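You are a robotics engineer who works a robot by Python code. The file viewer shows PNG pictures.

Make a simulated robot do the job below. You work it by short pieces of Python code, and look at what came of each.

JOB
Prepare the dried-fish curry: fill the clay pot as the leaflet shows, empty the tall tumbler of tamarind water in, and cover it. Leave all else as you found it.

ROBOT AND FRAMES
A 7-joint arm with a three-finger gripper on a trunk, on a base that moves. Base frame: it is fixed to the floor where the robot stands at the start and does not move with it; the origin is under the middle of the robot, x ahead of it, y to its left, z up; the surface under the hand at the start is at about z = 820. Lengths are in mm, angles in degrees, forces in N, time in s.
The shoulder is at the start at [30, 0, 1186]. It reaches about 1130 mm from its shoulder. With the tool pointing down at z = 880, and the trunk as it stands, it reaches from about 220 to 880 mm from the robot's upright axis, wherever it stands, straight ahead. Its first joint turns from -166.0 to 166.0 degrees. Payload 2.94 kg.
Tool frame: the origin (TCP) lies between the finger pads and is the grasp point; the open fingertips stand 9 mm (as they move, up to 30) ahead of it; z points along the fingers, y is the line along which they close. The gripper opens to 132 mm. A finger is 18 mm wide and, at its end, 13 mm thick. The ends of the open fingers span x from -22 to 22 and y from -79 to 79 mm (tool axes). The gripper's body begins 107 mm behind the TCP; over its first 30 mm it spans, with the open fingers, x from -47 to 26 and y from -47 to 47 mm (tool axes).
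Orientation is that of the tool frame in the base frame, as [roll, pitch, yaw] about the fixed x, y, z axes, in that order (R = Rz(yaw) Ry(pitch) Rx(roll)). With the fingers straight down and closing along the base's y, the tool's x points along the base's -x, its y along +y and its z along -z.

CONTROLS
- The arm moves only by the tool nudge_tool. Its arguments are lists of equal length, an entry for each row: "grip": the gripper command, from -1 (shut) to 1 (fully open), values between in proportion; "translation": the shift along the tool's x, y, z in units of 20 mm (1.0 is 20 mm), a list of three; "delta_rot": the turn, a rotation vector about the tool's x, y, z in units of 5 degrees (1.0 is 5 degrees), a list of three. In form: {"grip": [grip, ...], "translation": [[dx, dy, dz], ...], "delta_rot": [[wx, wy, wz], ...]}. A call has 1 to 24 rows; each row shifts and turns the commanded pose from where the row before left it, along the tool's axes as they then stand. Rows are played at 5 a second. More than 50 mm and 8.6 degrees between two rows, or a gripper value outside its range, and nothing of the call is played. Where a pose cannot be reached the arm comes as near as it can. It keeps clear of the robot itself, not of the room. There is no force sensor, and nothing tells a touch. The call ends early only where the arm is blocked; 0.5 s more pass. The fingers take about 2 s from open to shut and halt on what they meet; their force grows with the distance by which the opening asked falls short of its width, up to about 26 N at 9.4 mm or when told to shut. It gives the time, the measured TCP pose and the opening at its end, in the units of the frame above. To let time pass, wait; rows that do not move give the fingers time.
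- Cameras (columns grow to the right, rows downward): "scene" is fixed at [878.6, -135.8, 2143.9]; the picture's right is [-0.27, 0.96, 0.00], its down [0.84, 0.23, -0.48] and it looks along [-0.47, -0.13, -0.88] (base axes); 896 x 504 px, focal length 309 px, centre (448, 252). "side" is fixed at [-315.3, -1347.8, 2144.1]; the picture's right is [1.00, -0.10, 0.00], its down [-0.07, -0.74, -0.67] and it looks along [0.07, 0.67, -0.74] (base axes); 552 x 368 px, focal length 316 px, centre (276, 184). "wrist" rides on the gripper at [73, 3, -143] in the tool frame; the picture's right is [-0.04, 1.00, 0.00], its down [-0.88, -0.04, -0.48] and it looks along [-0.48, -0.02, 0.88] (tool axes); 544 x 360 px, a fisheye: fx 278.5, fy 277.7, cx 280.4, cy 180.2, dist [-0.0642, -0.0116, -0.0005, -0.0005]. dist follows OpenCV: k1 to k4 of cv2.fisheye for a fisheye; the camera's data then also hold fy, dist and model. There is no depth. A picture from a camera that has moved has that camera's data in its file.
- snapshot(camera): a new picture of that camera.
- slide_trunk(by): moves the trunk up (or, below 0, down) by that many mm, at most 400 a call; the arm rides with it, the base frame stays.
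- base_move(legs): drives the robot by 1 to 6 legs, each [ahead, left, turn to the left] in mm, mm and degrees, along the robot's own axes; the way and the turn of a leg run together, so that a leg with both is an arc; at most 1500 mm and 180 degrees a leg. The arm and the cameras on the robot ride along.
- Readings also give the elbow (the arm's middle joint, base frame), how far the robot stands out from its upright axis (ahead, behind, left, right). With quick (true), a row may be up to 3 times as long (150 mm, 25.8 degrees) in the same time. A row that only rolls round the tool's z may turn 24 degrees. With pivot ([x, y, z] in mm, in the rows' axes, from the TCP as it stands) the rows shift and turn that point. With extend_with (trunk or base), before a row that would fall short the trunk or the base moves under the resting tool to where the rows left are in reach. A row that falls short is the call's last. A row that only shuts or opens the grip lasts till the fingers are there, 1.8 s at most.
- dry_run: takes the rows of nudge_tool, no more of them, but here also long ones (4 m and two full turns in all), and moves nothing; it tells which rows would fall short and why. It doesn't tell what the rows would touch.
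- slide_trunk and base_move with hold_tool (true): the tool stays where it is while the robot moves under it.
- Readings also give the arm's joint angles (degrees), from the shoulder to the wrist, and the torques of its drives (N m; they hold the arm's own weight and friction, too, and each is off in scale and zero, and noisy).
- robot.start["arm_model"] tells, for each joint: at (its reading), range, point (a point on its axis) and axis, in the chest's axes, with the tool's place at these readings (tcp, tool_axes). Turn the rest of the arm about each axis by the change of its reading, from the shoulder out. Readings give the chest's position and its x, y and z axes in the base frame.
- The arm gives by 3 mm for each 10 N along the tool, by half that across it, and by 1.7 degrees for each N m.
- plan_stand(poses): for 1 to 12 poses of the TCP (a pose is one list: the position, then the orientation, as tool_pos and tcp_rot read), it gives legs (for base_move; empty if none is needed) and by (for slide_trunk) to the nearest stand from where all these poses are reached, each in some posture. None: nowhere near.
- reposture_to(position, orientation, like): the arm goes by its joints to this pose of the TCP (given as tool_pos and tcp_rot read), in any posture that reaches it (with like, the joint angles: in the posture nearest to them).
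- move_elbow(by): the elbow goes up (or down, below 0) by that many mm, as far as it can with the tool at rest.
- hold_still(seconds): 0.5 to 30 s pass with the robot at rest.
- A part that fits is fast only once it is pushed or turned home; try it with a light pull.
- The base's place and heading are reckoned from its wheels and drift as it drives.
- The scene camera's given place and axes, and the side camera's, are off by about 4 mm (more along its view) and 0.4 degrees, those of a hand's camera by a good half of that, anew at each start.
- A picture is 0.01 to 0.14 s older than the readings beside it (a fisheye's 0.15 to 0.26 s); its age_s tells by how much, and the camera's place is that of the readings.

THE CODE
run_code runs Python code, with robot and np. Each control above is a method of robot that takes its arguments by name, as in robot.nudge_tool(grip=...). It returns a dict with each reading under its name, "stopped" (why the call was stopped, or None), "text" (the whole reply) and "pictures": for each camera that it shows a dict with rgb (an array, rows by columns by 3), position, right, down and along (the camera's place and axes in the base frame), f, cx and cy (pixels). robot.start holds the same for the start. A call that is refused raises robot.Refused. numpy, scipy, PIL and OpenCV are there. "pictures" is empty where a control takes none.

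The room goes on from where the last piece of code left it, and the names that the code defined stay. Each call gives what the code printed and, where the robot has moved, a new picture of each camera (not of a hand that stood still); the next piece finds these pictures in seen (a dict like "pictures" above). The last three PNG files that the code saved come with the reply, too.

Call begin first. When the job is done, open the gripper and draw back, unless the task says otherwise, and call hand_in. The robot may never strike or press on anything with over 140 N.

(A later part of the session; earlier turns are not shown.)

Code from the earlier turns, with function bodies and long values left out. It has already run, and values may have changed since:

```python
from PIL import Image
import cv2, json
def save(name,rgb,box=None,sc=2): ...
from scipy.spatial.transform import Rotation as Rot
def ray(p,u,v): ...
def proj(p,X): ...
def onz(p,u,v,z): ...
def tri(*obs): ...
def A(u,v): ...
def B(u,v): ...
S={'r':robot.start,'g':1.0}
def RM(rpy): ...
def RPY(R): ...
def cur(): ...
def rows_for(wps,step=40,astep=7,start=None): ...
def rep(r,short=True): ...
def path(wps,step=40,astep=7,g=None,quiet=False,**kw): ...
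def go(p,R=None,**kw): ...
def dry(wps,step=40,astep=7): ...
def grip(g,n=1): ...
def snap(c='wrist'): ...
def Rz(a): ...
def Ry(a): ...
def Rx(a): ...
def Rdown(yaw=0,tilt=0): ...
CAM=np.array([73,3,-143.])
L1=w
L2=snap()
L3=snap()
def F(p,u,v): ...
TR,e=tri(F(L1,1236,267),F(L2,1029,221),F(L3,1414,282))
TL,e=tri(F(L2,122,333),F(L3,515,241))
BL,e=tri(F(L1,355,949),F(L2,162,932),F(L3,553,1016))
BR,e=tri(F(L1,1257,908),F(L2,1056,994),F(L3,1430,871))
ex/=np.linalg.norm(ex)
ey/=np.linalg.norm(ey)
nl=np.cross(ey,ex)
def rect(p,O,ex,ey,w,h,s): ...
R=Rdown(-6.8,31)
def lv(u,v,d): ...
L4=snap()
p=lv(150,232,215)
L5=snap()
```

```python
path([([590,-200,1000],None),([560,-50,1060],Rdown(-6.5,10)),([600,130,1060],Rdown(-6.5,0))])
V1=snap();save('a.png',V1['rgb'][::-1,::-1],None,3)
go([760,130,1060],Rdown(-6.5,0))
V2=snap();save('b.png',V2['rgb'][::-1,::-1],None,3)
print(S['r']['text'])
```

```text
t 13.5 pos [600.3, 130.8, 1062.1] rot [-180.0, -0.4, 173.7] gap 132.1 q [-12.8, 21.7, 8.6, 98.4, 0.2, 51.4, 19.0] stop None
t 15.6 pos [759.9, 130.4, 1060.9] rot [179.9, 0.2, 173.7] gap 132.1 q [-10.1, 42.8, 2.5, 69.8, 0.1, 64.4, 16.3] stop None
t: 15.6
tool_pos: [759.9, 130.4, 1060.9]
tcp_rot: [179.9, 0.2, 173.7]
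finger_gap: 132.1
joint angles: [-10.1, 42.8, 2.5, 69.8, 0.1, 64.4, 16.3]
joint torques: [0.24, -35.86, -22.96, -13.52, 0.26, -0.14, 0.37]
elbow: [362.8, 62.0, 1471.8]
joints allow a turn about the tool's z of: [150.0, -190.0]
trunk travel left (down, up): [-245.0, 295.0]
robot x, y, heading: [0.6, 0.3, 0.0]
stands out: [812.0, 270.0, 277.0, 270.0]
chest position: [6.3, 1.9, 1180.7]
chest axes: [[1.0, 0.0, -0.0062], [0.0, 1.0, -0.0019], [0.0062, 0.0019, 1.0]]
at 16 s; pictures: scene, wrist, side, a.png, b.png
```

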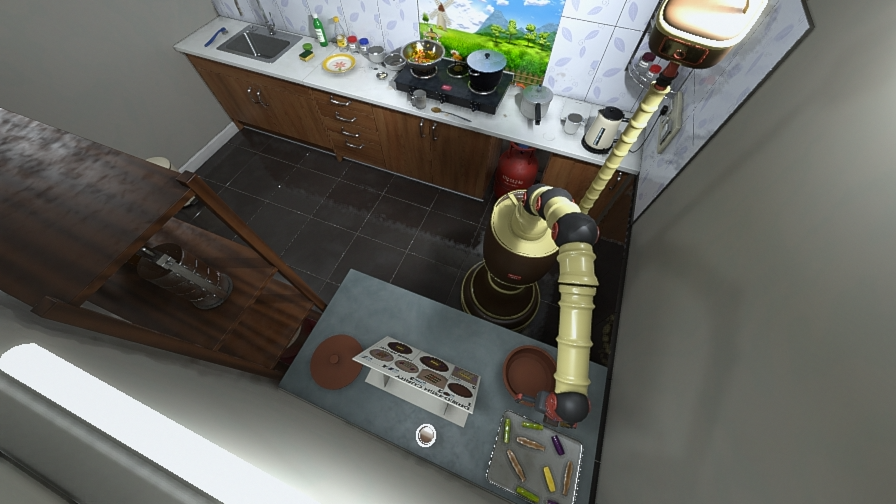

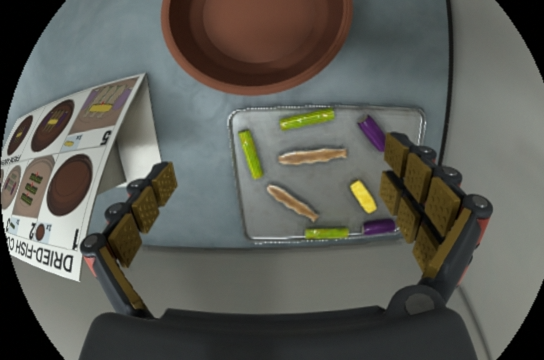

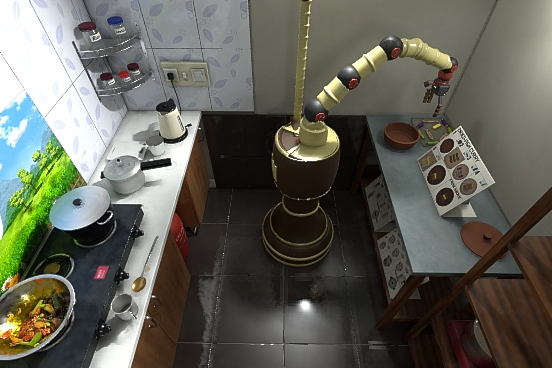

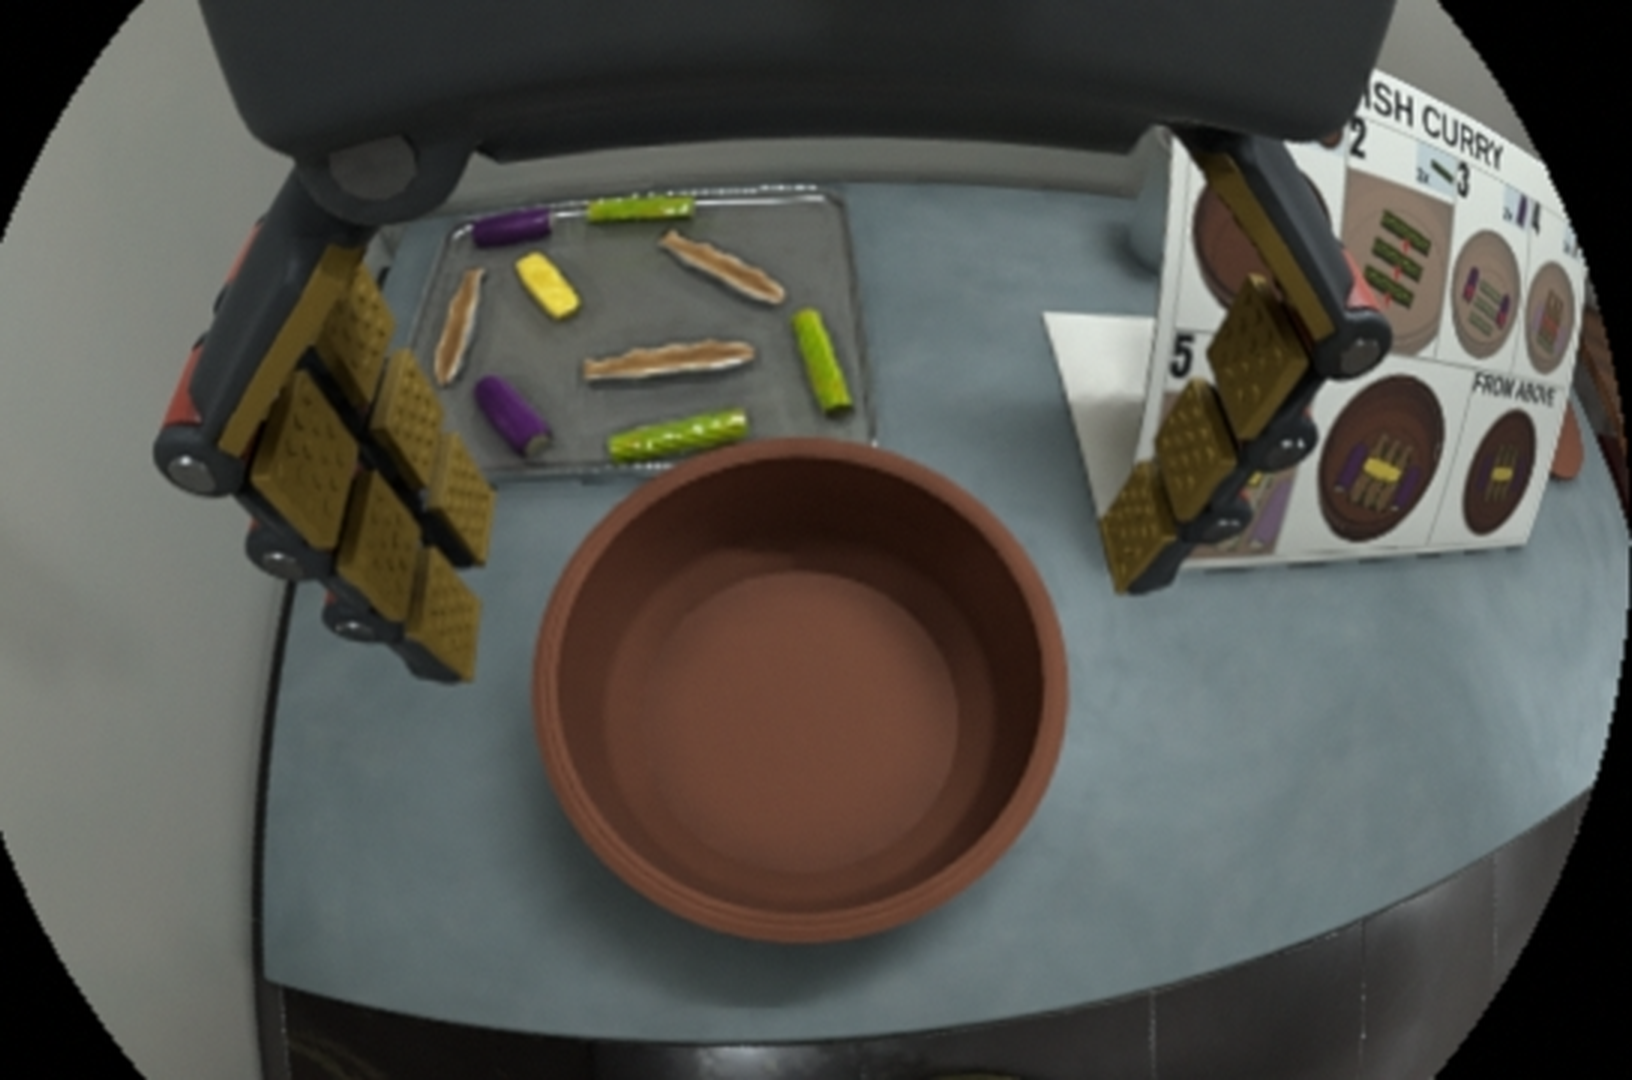

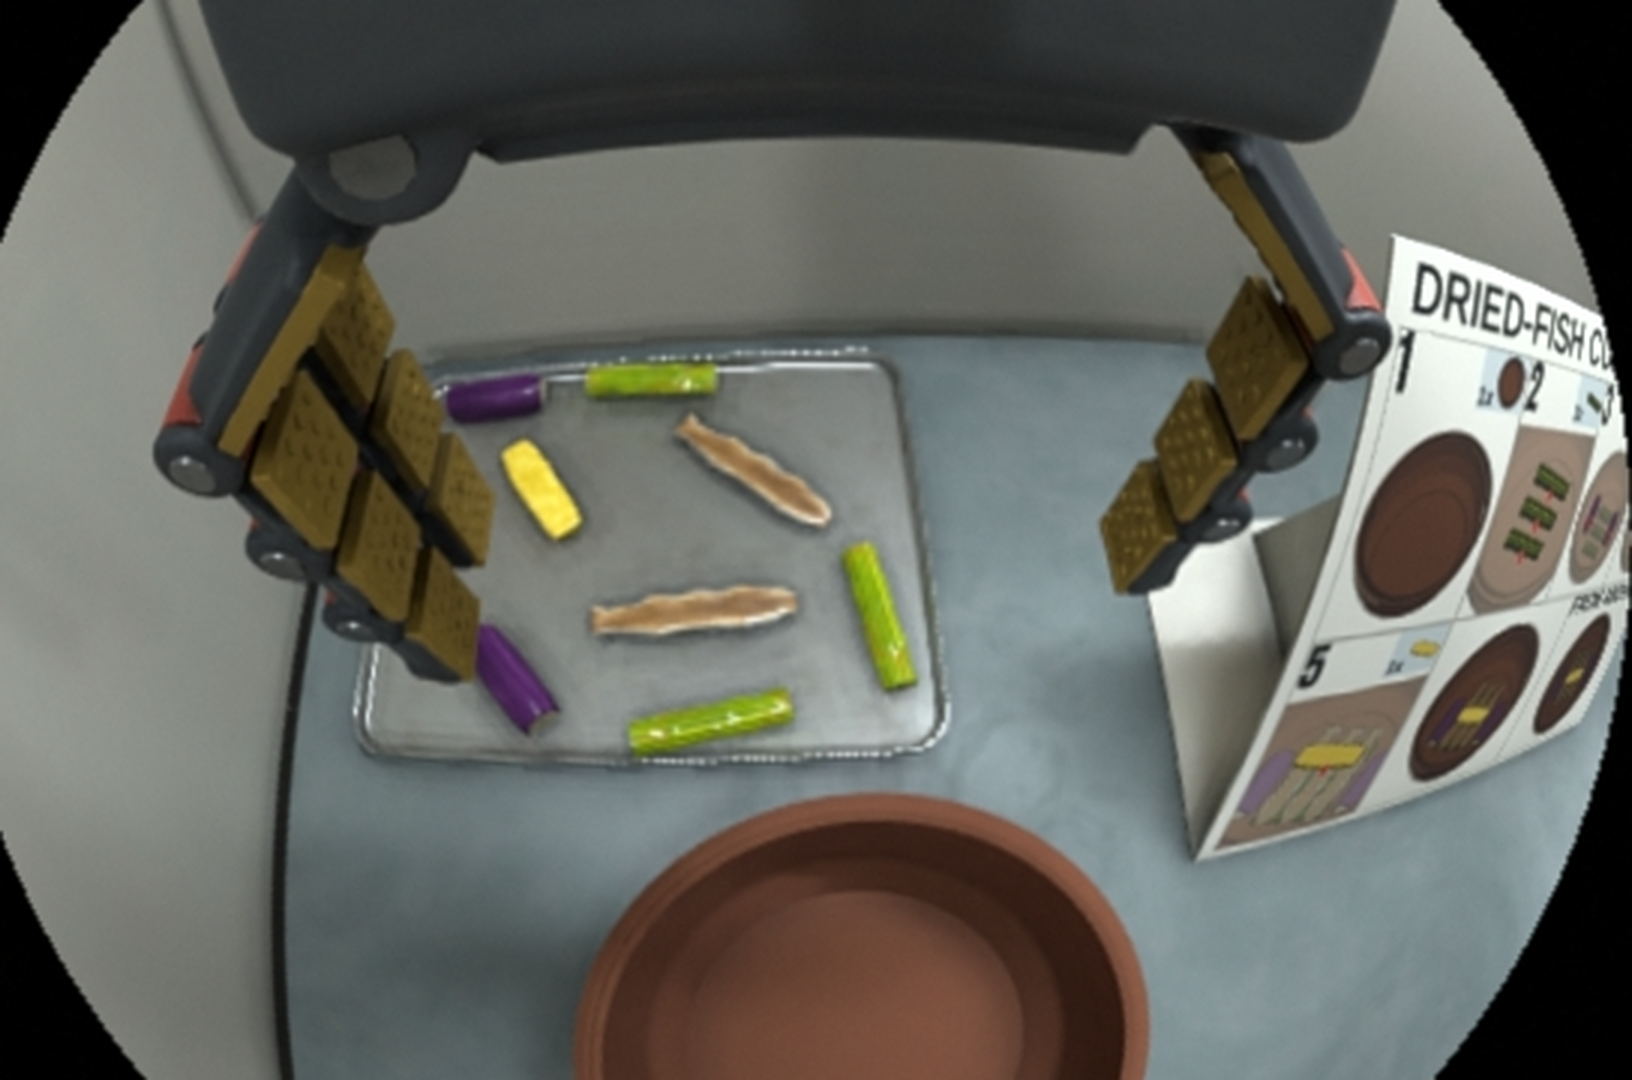

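```python
from scipy.optimize import least_squares
def fitcirc(obs,x0):
    def f(x):
        return [np.linalg.norm(onz(*o,x[2])[:2]-x[:2])-x[3] for o in obs]
    s=least_squares(f,x0);return s.x,np.abs(s.fun).max()
rim_out=[F(V1,533,690),F(V1,1069,690),F(V1,800,437),F(V1,805,944),F(V2,876,793),F(V2,1150,1020),F(V2,575,1050)]
print('rim out',fitcirc(rim_out,[630,130,900,120]))
rim_in=[F(V1,557,690),F(V1,1044,690),F(V1,800,461),F(V1,805,914),F(V2,876,820),F(V2,1125,1020),F(V2,602,1050)]
print('rim in',fitcirc(rim_in,[630,130,900,110]))
fl=[F(V1,800,572),F(V1,958,712),F(V1,805,872),F(V1,648,720),F(V2,860,891),F(V2,1023,1030),F(V2,690,1030)]
print('floor',fitcirc(fl,[630,130,830,80]))
fl2=[F(V1,800,536),F(V1,996,712),F(V1,604,720),F(V2,865,857),F(V2,1061,1030),F(V2,648,1040)]
print('floor2',fitcirc(fl2,[630,130,850,100]))
for n,a,b in [('g1 L',(612,449),(632,739)),('g1 R',(746,424),(792,705)),('g2 far',(805,314),(858,549)),('g2 near',(838,405),(902,681)),('g3 L',(590,211),(588,383)),('g3 R',(692,207),(716,379)),
 ('f1 tail',(586,371),(593,621)),('f1 head',(755,351),(798,600)),('f2 tail',(666,239),(684,425)),('f2 head',(782,298),(828,518)),('y far',(527,258),(514,446)),('y near',(569,310),(570,529)),('b1 near',(540,443),(545,720)),('b2 R',(549,221),(543,391)),('tray FR',(838,190),(893,356))]:
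    print(n,tri(F(V1,*a),F(V2,*b)))
print('leaf BL',tri(F(V2,1196,859),F(L3,553,1016)))
print('wall foot',[onz(*F(V2,u,v),820) for u,v in [(900,336),(1150,340),(600,340)]])
print('left edge',[onz(*F(V2,u,v),820) for u,v in [(288,900),(312,620)]],onz(*F(V1,266,978),820))
print('front edge',[onz(*F(V1,u,v),820) for u,v in [(750,1041),(1150,990),(1500,850)]])
```

```text
rim out (array([632.8, 119.2, 898.9, 108. ]), np.float64(0.3379815936382613))
rim in (array([633.1, 119.3, 896.1,  97.8]), np.float64(0.8545099146646606))
floor (array([633.6, 117.8, 825.5,  74.8]), np.float64(1.3698954134705446))
floor2 (array([632.3, 119.3, 838. ,  90.9]), np.float64(0.6238002764486623))
g1 L (array([791.2, 197.4, 837.1]), [0.4, 0.4])
g1 R (array([798.9, 122.6, 832.4]), [0.0, 0.0])
g2 far (array([872.3,  77.7, 837.5]), [0.2, 0.2])
g2 near (array([800.6,  70.8, 837.4]), [0.2, 0.2])
g3 L (array([1002.3,  209.7,  838.4]), [0.5, 0.5])
g3 R (array([995.9, 136.5, 833.1]), [0.5, 0.5])
f1 tail (array([856. , 212.8, 830.5]), [0.6, 0.6])
f1 head (array([852. , 111. , 831.7]), [0.4, 0.4])
f2 tail (array([969.5, 157.3, 828.1]), [0.0, 0.0])
f2 head (array([897.6,  88. , 827.8]), [0.2, 0.2])
y far (array([970.8, 255.8, 830.7]), [0.5, 0.5])
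y near (array([910.6, 223.5, 830.5]), [0.0, 0.0])
b1 near (array([806.8, 240. , 831.7]), [0.5, 0.5])
b2 R (array([1009.3,  240.6,  830.1]), [0.8, 0.8])
tray FR (array([995.1,  32.4, 836.3]), [0.5, 0.5])
leaf BL (array([679.1, -59.6, 824.5]), [2.0, 2.0])
wall foot [array([1024.9,   18.8,  820. ]), array([1007.1, -156.4,  820. ]), array([1053.1,  205.7,  820. ])]
left edge [array([718.6, 403.5, 820. ]), array([882.2, 388.4, 820. ])] [509.7 426.4 820. ]
front edge [array([480.7, 165.7, 820. ]), array([458.6, -25.8, 820. ]), array([ 424.6, -324.5,  820. ])]
at 16 s; pictures: none, as the robot has not moved
```

```python
def toolcam(p):
    pos,R=cur()
    q=dict(p);q['position']=R.T@(p['position']-pos)
    for k in('right','down','along'):q[k]=R.T@p[k]
    return q
FG={}
ims=[]
for g in (-0.4,-0.7):
    grip(g);w=snap();FG[g]=toolcam(w)
    tc=FG[g];print(tc['position'])
    row=[]
    for x in (9,22):
        im=rect(tc,[x,-90,-110],np.array([0,1.,0]),np.array([0,0,1.]),180,150,4).copy()
        for y in range(-80,81,20):
            cv2.line(im,((y+90)*4,0),((y+90)*4,600),(255,255,0) if y==0 else (0,255,255),1);cv2.putText(im,str(y),((y+90)*4+2,595),0,.4,(255,255,255))
        for z in range(-100,41,20):
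            cv2.line(im,(0,(z+110)*4),(720,(z+110)*4),(255,255,0) if z==0 else (0,255,255),1);cv2.putText(im,str(z),(2,(z+110)*4-2),0,.4,(255,255,255))
        row.append(im)
    ims.append(np.hstack(row))
Image.fromarray(np.vstack(ims)).save('a.png')
```

```text
t 17.9 pos [756.4, 131.6, 1062.9] rot [180.0, 0.4, 173.8] gap 40.0 q [-10.2, 42.3, 2.6, 70.3, -0.1, 64.0, 16.5] stop None
[  71.8    1.8 -143.8]
t 18.9 pos [756.2, 131.3, 1062.9] rot [-179.9, 0.4, 173.8] gap 19.9 q [-10.2, 42.3, 2.6, 70.3, -0.1, 64.1, 16.5] stop None
[  71.7    1.8 -143.9]
at 19 s; pictures: scene, wrist, side, a.png
```

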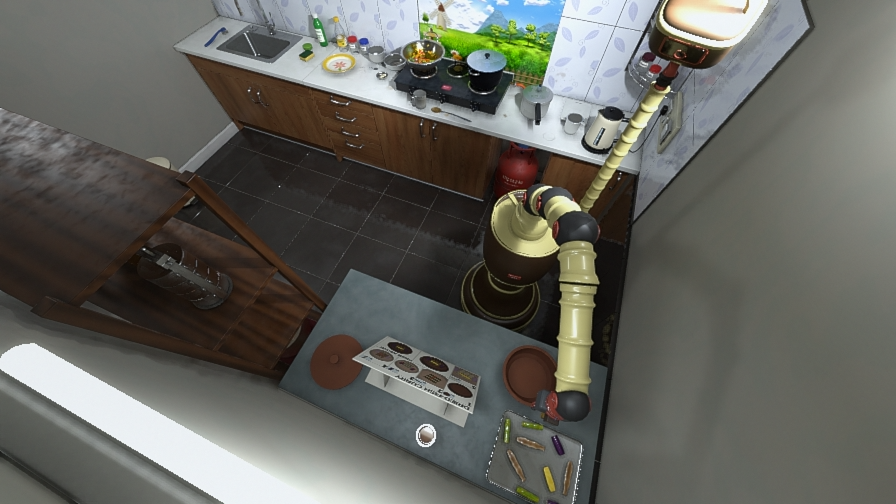

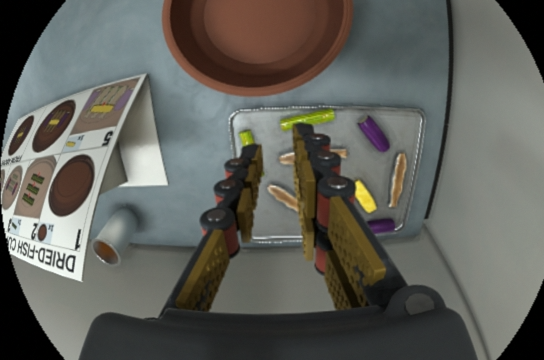

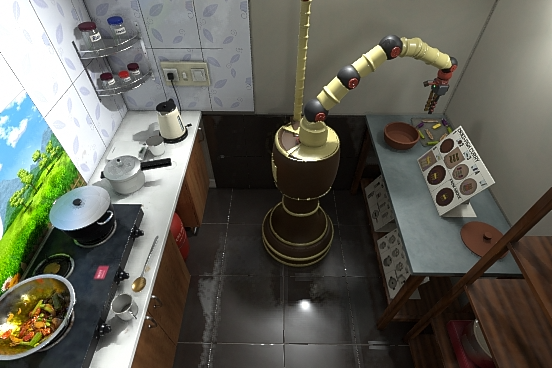

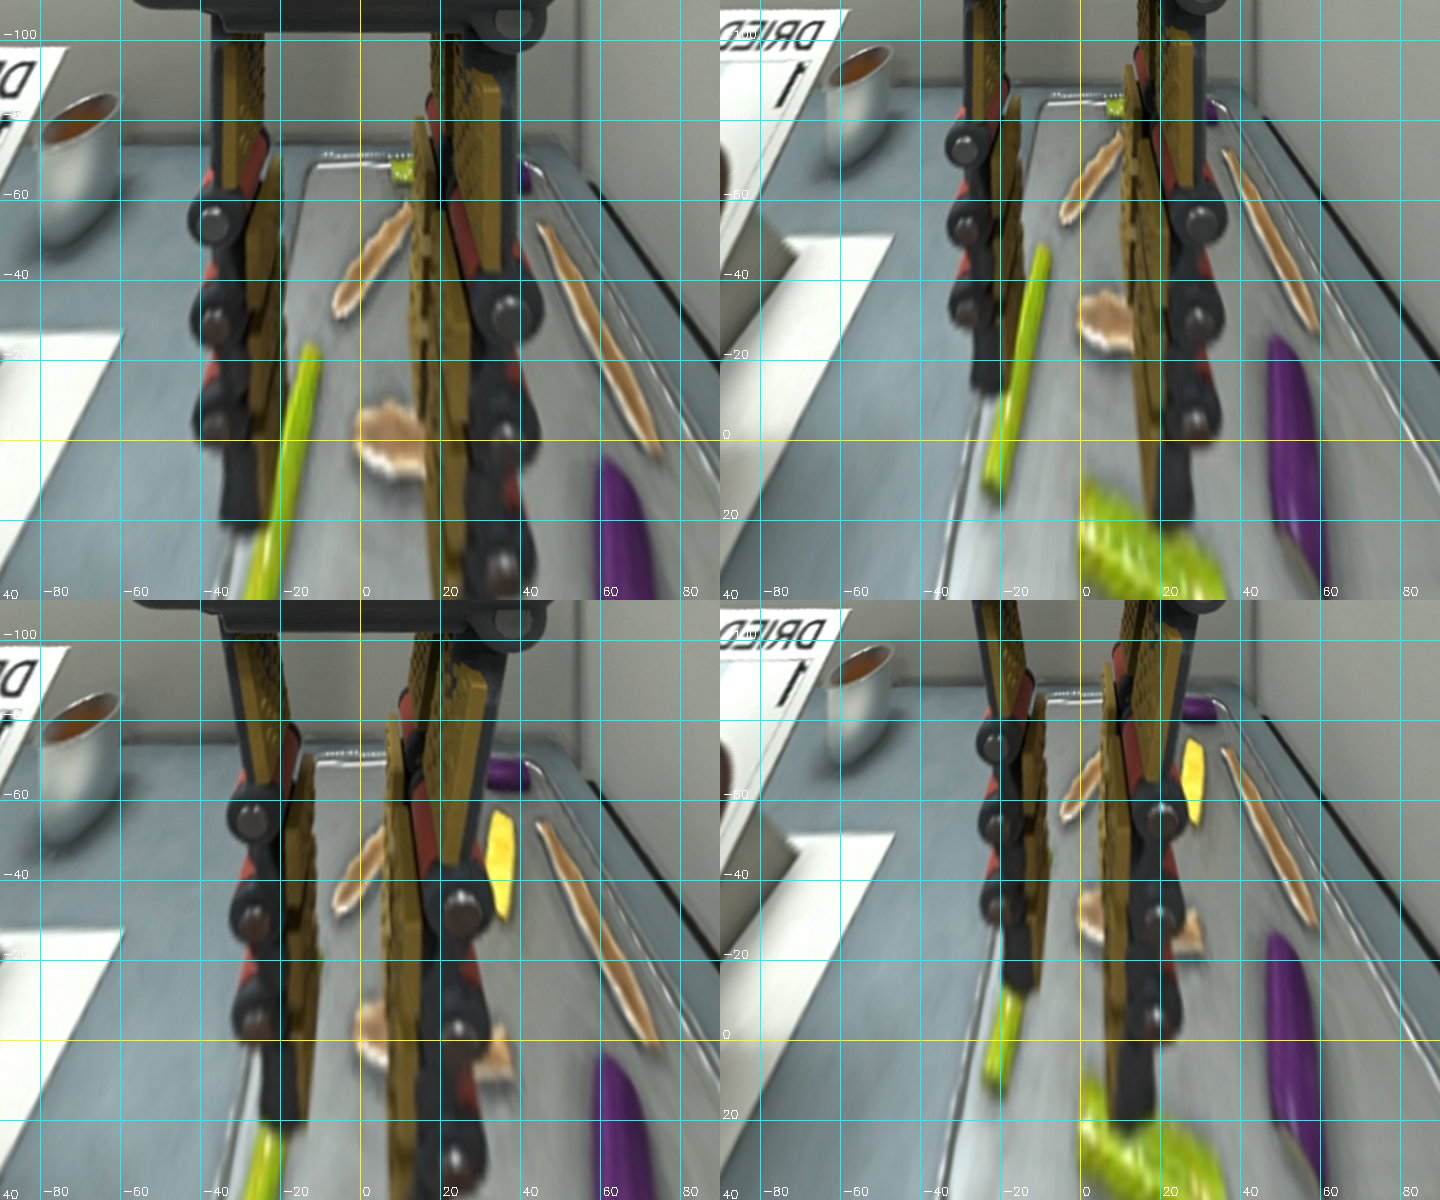

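```python
go([620,40,1080],Rdown(-6.5,0),g=1.0)
r=robot.base_move(legs=[[148,120,0]]);S['r']=r;print(r['text'])
r=robot.hold_still(seconds=1);S['r']=r;rep(r)
w=snap();tc=toolcam(w);print(tc['position'],tc['right']*100,tc['down']*100,tc['along']*100)
row=[]
for x in (9,22):
    im=rect(tc,[x,-100,-110],np.array([0,1.,0]),np.array([0,0,1.]),200,150,4).copy()
    for y in range(-80,81,20):
        cv2.line(im,((y+100)*4,0),((y+100)*4,600),(255,255,0) if y==0 else (0,255,255),1);cv2.putText(im,str(y),((y+100)*4+2,595),0,.4,(255,255,255))
    for z in range(-100,41,20):
        cv2.line(im,(0,(z+110)*4),(800,(z+110)*4),(255,255,0) if z==0 else (0,255,255),1);cv2.putText(im,str(z),(2,(z+110)*4-2),0,.4,(255,255,255))
    row.append(im)
Image.fromarray(np.hstack(row)).save('a.png')
```

```text
t 20.4 pos [619.9, 39.5, 1080.4] rot [179.9, -0.1, 173.5] gap 115.7 q [-3.6, 20.9, 9.5, 95.7, 0.3, 53.8, 10.0] stop None
t: 22.6
tool_pos: [764.6, 157.0, 1081.8]
tcp_rot: [179.9, -0.2, 173.3]
finger_gap: 131.7
joint angles: [-3.5, 20.6, 9.5, 95.9, 0.3, 54.0, 10.0]
joint torques: [-0.23, -26.45, -19.5, -12.08, 0.24, -0.08, 0.36]
elbow: [404.7, 136.9, 1559.2]
trunk travel left (down, up): [-245.0, 295.0]
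robot x, y, heading: [145.0, 119.0, 0.2]
stands out: [672.0, 287.0, 274.0, 270.0]
chest position: [150.6, 120.8, 1178.9]
chest axes: [[1.0, -0.0011, -0.0041], [0.0011, 1.0, -0.0006], [0.0041, 0.0006, 1.0]]
t 23.6 pos [765.6, 158.7, 1079.4] rot [179.9, -0.5, 173.2] gap 131.7 q [-3.6, 20.9, 9.5, 95.7, 0.3, 54.0, 10.1] stop None
[  73.7    0.1 -142.6] [-4.3 99.9  0. ] [-87.8  -3.8 -47.7] [-47.6  -2.1  87.9]
at 24 s; pictures: scene, wrist, side, a.png
```

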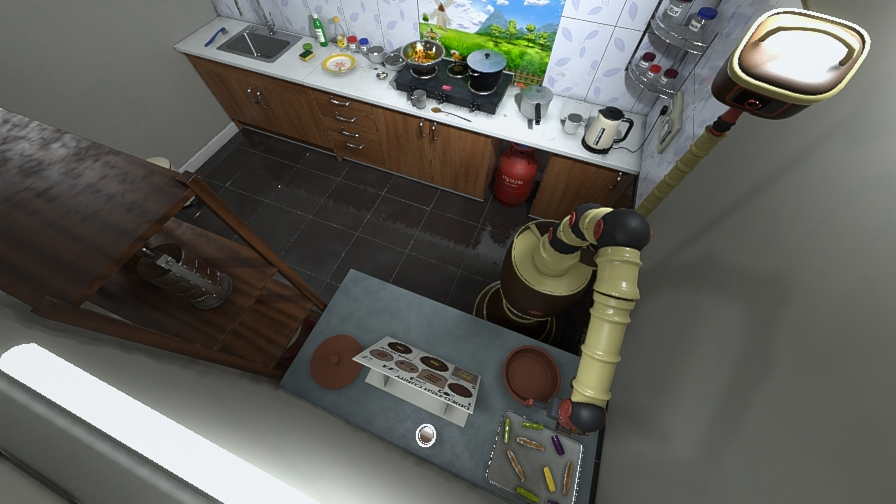

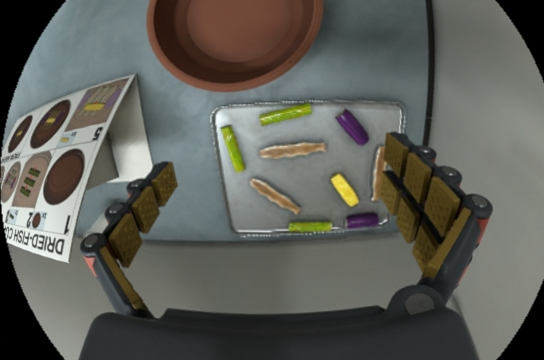

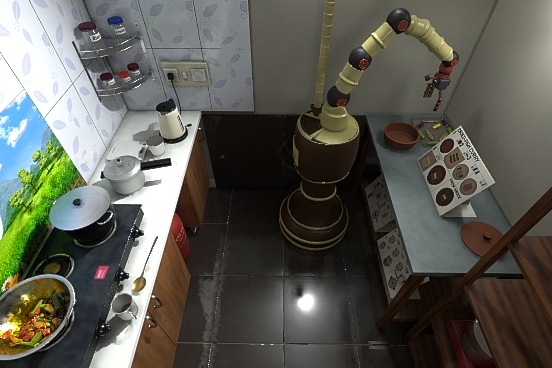

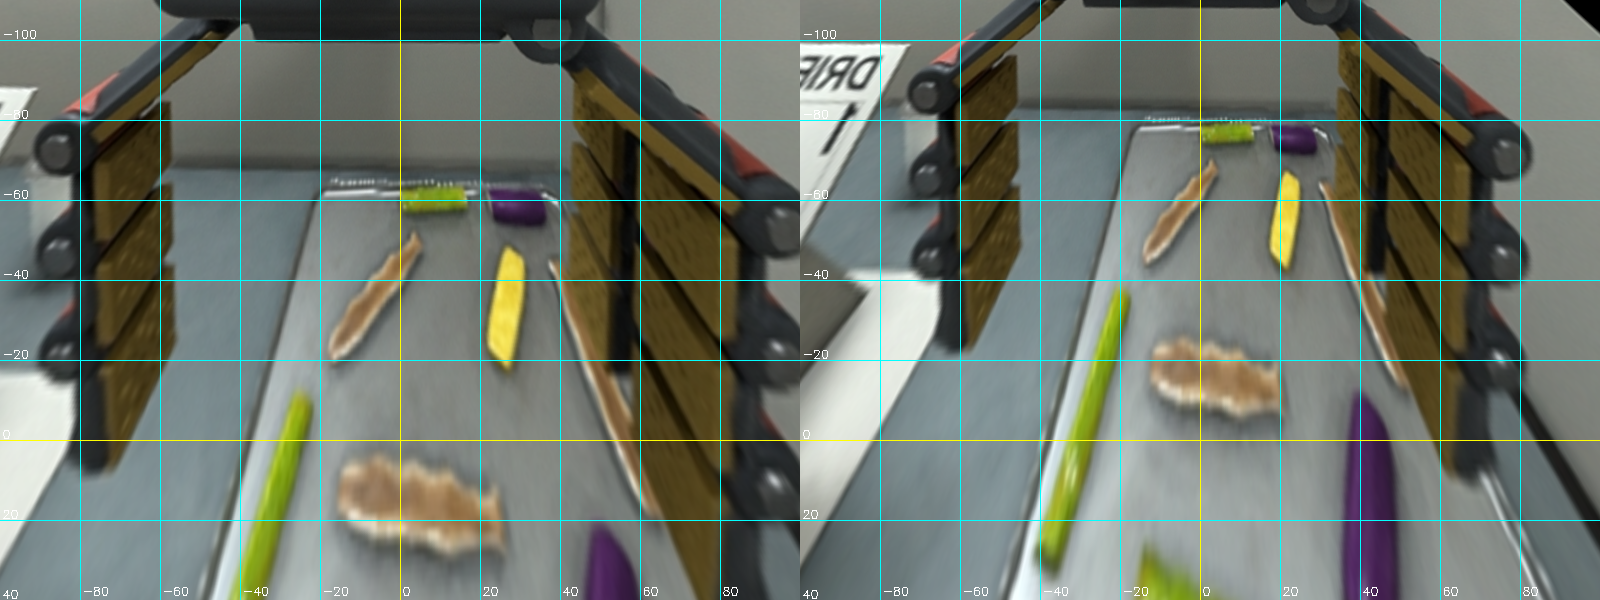

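```python
def snap(c='wrist'):
    r=robot.snapshot(camera=c);p=r['pictures'][c]
    if 'tool_pos' in r:
        S['r']=r;p['tp']=np.array(r['tool_pos']);p['tR']=RM(r['tcp_rot'])
    return p
for i in range(3):
    w=snap();print(S['r'].get('t'),S['r']['tool_pos'],S['r']['tcp_rot'],toolcam(w)['position'],w['position'])
def settle(s=0.8):
    r=robot.hold_still(seconds=s);S['r']=r;return r
CV=[]
for p,R in [([860,180,1000],Rdown(-6.5,0)),([880,170,1000],Rdown(60,0)),([880,200,1000],Rdown(-80,0))]:
    go(p,R);settle();w=snap();CV.append(w);print(S['r']['tool_pos'],S['r']['tcp_rot'],toolcam(w)['position'])
for i,n in enumerate('abc'): save(n+'.png',CV[i]['rgb'][::-1,::-1],None,3)
```

```text
23.6 [765.6, 158.7, 1079.4] [179.9, -0.5, 173.2] [  73.7    0.1 -142.6] [ 693.6  167.1 1222.6]
23.6 [765.6, 158.7, 1079.4] [179.9, -0.5, 173.2] [  73.7    0.1 -142.6] [ 693.6  167.1 1222.6]
23.6 [765.6, 158.7, 1079.4] [179.9, -0.5, 173.2] [  73.7    0.1 -142.6] [ 693.6  167.1 1222.6]
t 24.9 pos [859.0, 179.6, 1000.3] rot [-179.6, -0.2, 173.6] gap 131.7 q [-5.2, 36.6, 9.2, 80.9, -0.3, 53.0, 11.6] stop None
[858.8, 179.2, 1000.4] [-179.7, 0.3, 173.6] [  72.7    2.4 -142. ]
t 28.2 pos [881.0, 169.0, 1000.4] rot [-179.9, 0.0, -120.0] gap 131.7 q [-4.0, 39.1, 8.8, 76.3, 0.2, 55.2, -56.2] stop None
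[881.0, 169.1, 1000.3] [-179.9, 0.1, -120.0] [  73.6    3.7 -143.5]
t 33.5 pos [880.6, 200.7, 1001.1] rot [-179.6, -0.3, 99.8] gap 131.7 q [-6.4, 39.0, 10.2, 74.5, 0.4, 56.3, 86.4] stop None
[880.6, 200.8, 1001.2] [-179.7, -0.2, 100.0] [  71.6    2.1 -143. ]
at 34 s; pictures: scene, wrist, side, a.png, b.png, c.png
```

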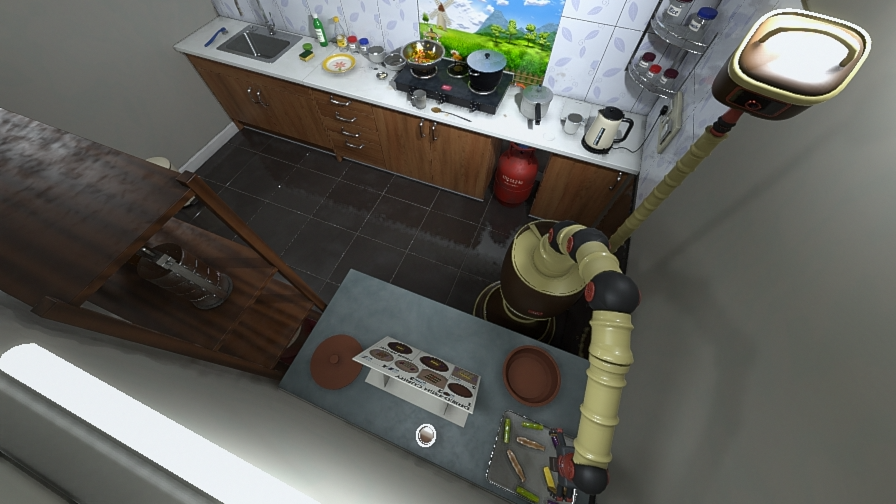

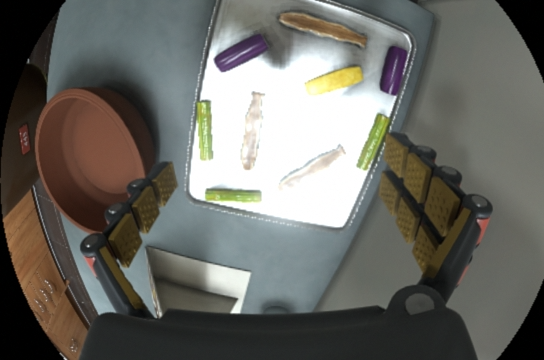

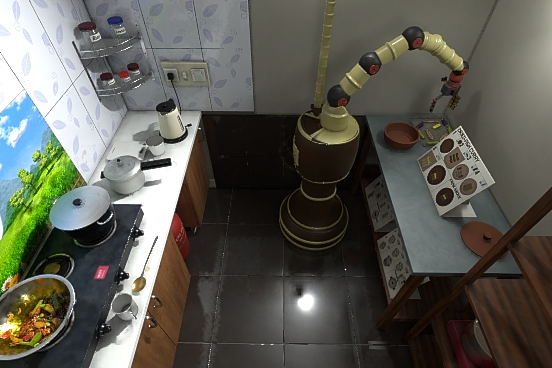

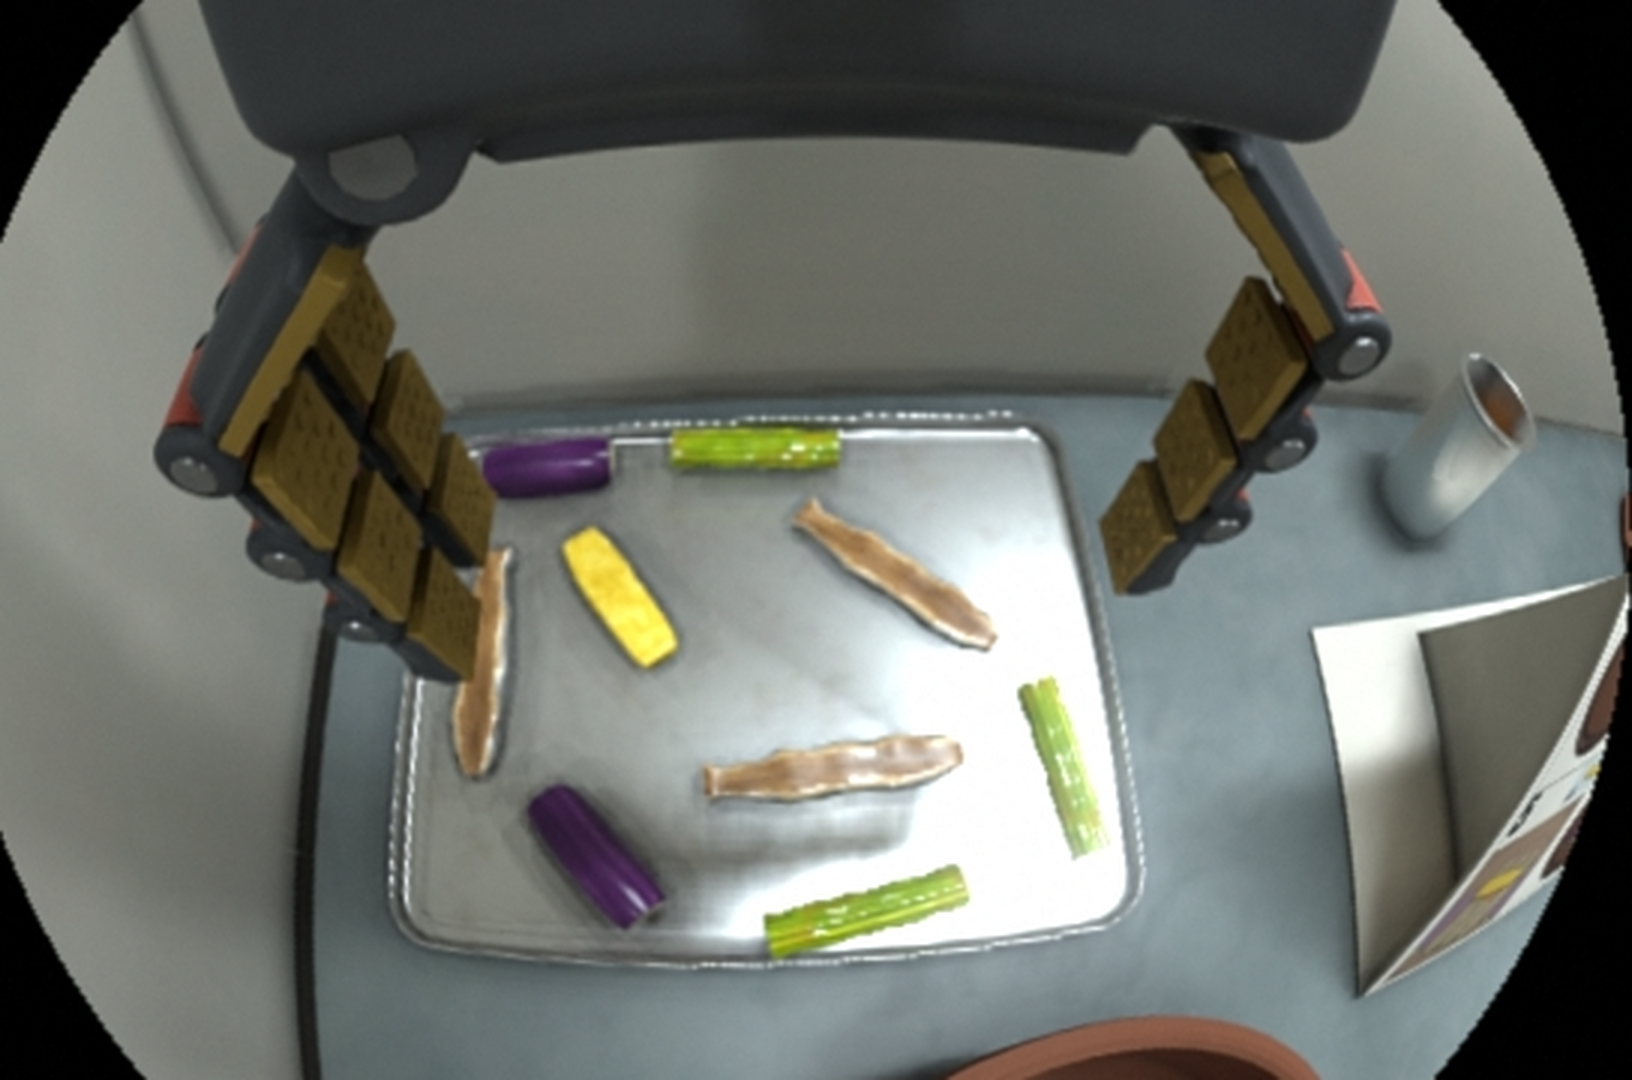

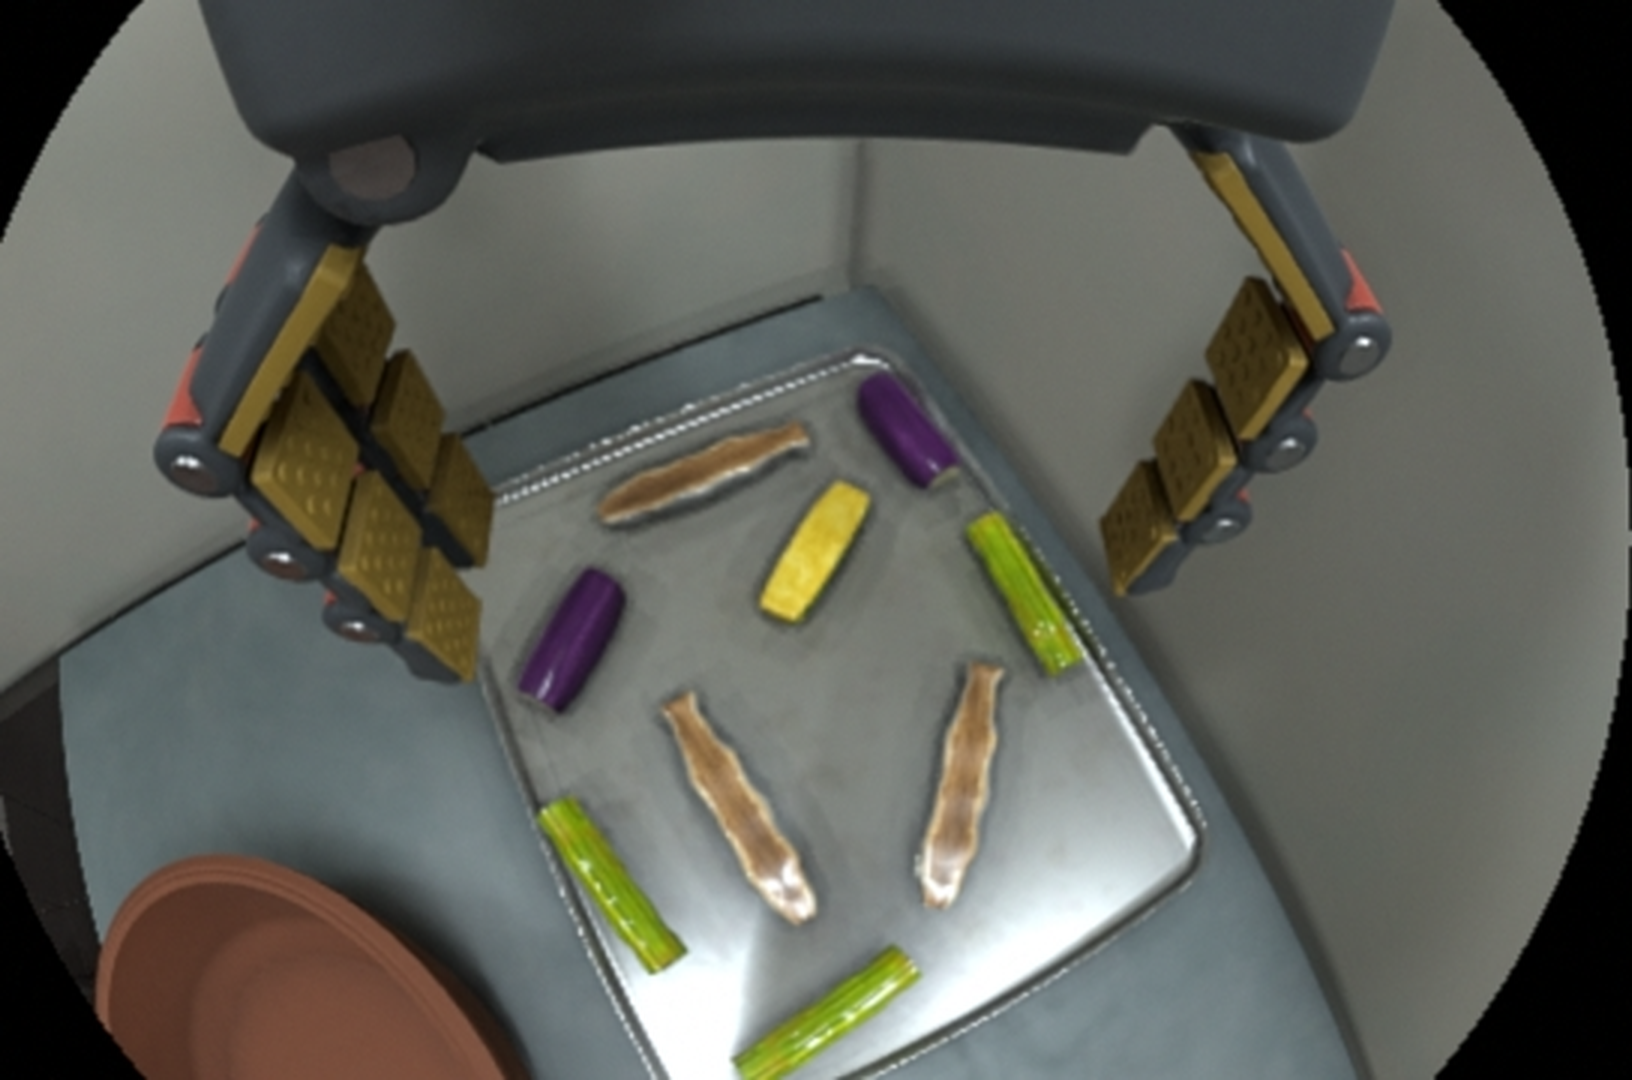

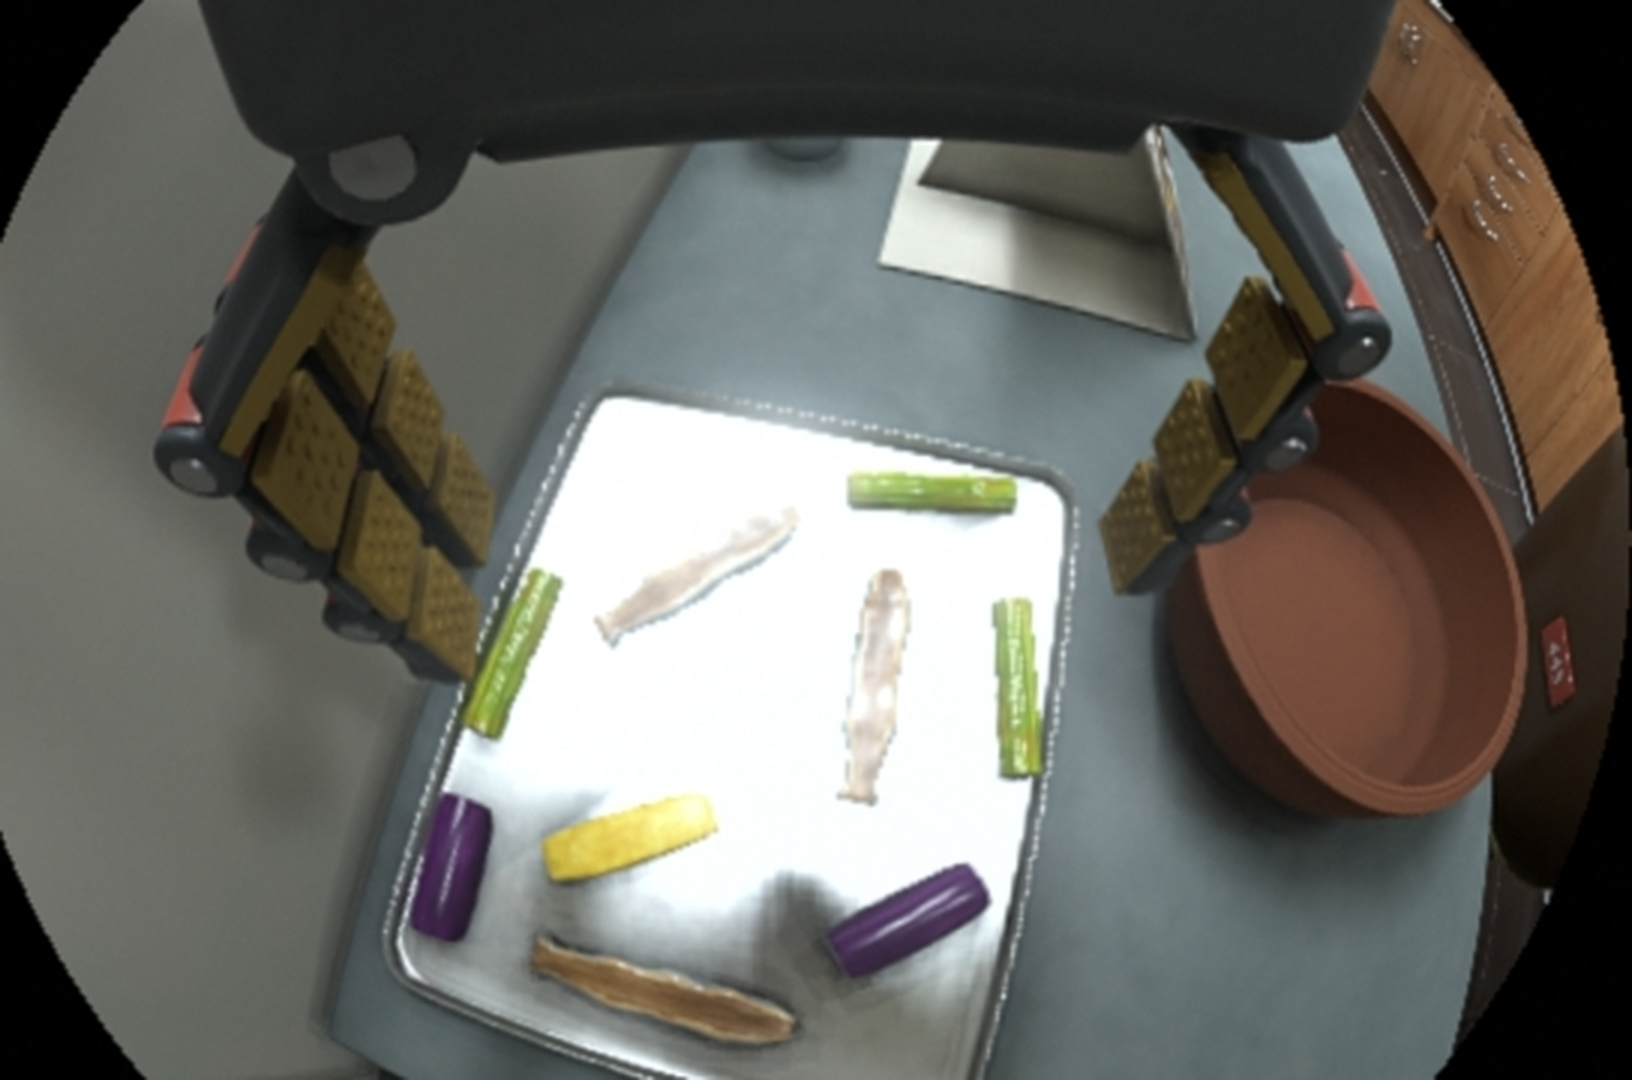

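```python
OB={'m':[(620,598),(815,552),(631,838)],'f1t':[(706,782),(678,700),(858,801)],'f1h':[(961,752),(804,921),(888,571)],
'f2t':[(803,511),(986,666),(603,630)],'f2h':[(993,641),(936,906),(796,514)],'f3t':[(500,549),(806,435),(535,957)],'f3h':[(473,774),(602,516),(794,1027)],
'g1':[(868,910),(612,885),(1018,687)],'g2':[(1063,767),(827,1017),(932,492)],'g3':[(755,450),(1024,594),(514,653)],'b1':[(596,856),(573,640),(909,921)],'b2':[(546,468),(908,430),(452,867)]}
for k,v in OB.items(): print(k,tri(*[F(c,*uv) for c,uv in zip(CV,v)]))
TC=toolcam(CV[2]);CA=np.stack([TC['right'],TC['down'],TC['along']],1)
for c in CV:
    print((c['tR'].T@np.stack([c['right'],c['down'],c['along']],1)*1000).ravel())
```

```text
m (array([936.7, 239.5, 827.6]), [1.8, 2.3, 3.2])
f1t (array([853.6, 212.5, 830.4]), [1.8, 3.0, 3.7])
f1h (array([849.6, 112.4, 826.9]), [1.4, 1.3, 2.5])
f2t (array([964.2, 157.1, 832. ]), [1.4, 3.0, 3.7])
f2h (array([892.9,  89.2, 827.4]), [2.2, 2.1, 3.8])
f3t (array([968.5, 295. , 824.6]), [3.1, 2.2, 4.8])
f3h (array([866. , 305.3, 829.7]), [0.5, 3.1, 3.5])
g1 (array([794.2, 160.6, 833.6]), [1.8, 2.7, 3.7])
g2 (array([834.3,  75.6, 835.2]), [1.5, 2.9, 2.9])
g3 (array([999.8, 173.2, 830.7]), [1.4, 2.1, 2.8])
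b1 (array([828.9, 258. , 830.2]), [1.7, 2.7, 3.5])
b2 (array([1007. ,  269. ,  830.1]), [0.1, 3.3, 3.2])
Traceback (most recent call last):
  File "code13", line 8, in <module>
    print((c['tR'].T@np.stack([c['right'],c['down'],c['along']],1)*1000).ravel())
           ~^^^^^^
KeyError: 'tR'
at 34 s; pictures: none, as the robot has not moved
```

```python
def corr(p,x):
    q=dict(p);M=np.stack([p['right'],p['down'],p['along']],1)
    M2=M@Rot.from_rotvec(x[3:6],degrees=True).as_matrix()
    q['position']=p['position']+M@x[:3];q['right'],q['down'],q['along']=M2.T
    return q
keys=list(OB)
def f(x):
    res=[]
    cs=[corr(c,x[:6]) for c in CV]
    for i,k in enumerate(keys):
        X=x[6+3*i:9+3*i]
        for c,uv in zip(cs,OB[k]):
            _,u,v=F(c,*uv);res+=list((proj(c,X)-[u,v])/0.8)
    res+=list(x[:3]/2.5)+list(x[3:6]/0.25)
    return res
x0=np.r_[np.zeros(6),np.concatenate([tri(*[F(c,*uv) for c,uv in zip(CV,OB[k])])[0] for k in keys])]
s=least_squares(f,x0);XC=s.x[:6];print(np.round(XC*100),np.sqrt(np.mean(s.fun**2)))
print('tool-frame shift',CA@XC[:3])
for i,k in enumerate(keys):print(k,s.x[6+3*i:9+3*i])
def top(p,c,z,half=150,sc=4,yaw=-6.5,grid=20):
    # picture with table 'ahead' up, 'left' left
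    a=Rz(yaw)@[1.,0,0];l=Rz(yaw)@[0,1.,0]
    O=np.array([c[0],c[1],z])+a*half+l*half
    im=rect(p,O,-l,-a,2*half,2*half,sc).copy()
    if grid:
        for d in range(-(half//grid)*grid,half+1,grid):
            k=int((half-d)*sc)
            ov=im.copy();cv2.line(ov,(k,0),(k,im.shape[0]),(255,0,0) if d==0 else (0,255,255),1);cv2.line(ov,(0,k),(im.shape[1],k),(255,0,0) if d==0 else (0,255,255),1)
            im=cv2.addWeighted(im,.65,ov,.35,0)
            cv2.putText(im,str(d),(k+2,12),0,.4,(255,255,0));cv2.putText(im,str(d),(2,k-2),0,.4,(255,255,0))
    return im
for i,n in enumerate('abc'): Image.fromarray(top(corr(CV[i],XC),(900,190),832,180,3)).save(n+'.png')
```

```text
[241. 256. 110. -12.  15.  -2.] 0.5544855843380514
tool-frame shift [-2.9  2.3 -0.2]
m [934.8 239.2 840.5]
f1t [854.9 213.  842.6]
f1h [851.2 116.8 839.4]
f2t [961.6 160.  844.1]
f2h [893.   94.4 839.4]
f3t [964.9 292.6 838.1]
f3h [866.6 302.2 842.7]
g1 [797.9 162.9 845.6]
g2 [836.6  81.2 847.1]
g3 [995.6 175.7 843.3]
b1 [831.1 256.7 842.5]
b2 [1001.8  267.5  843.9]
at 34 s; pictures: a.png, b.png, c.png
```

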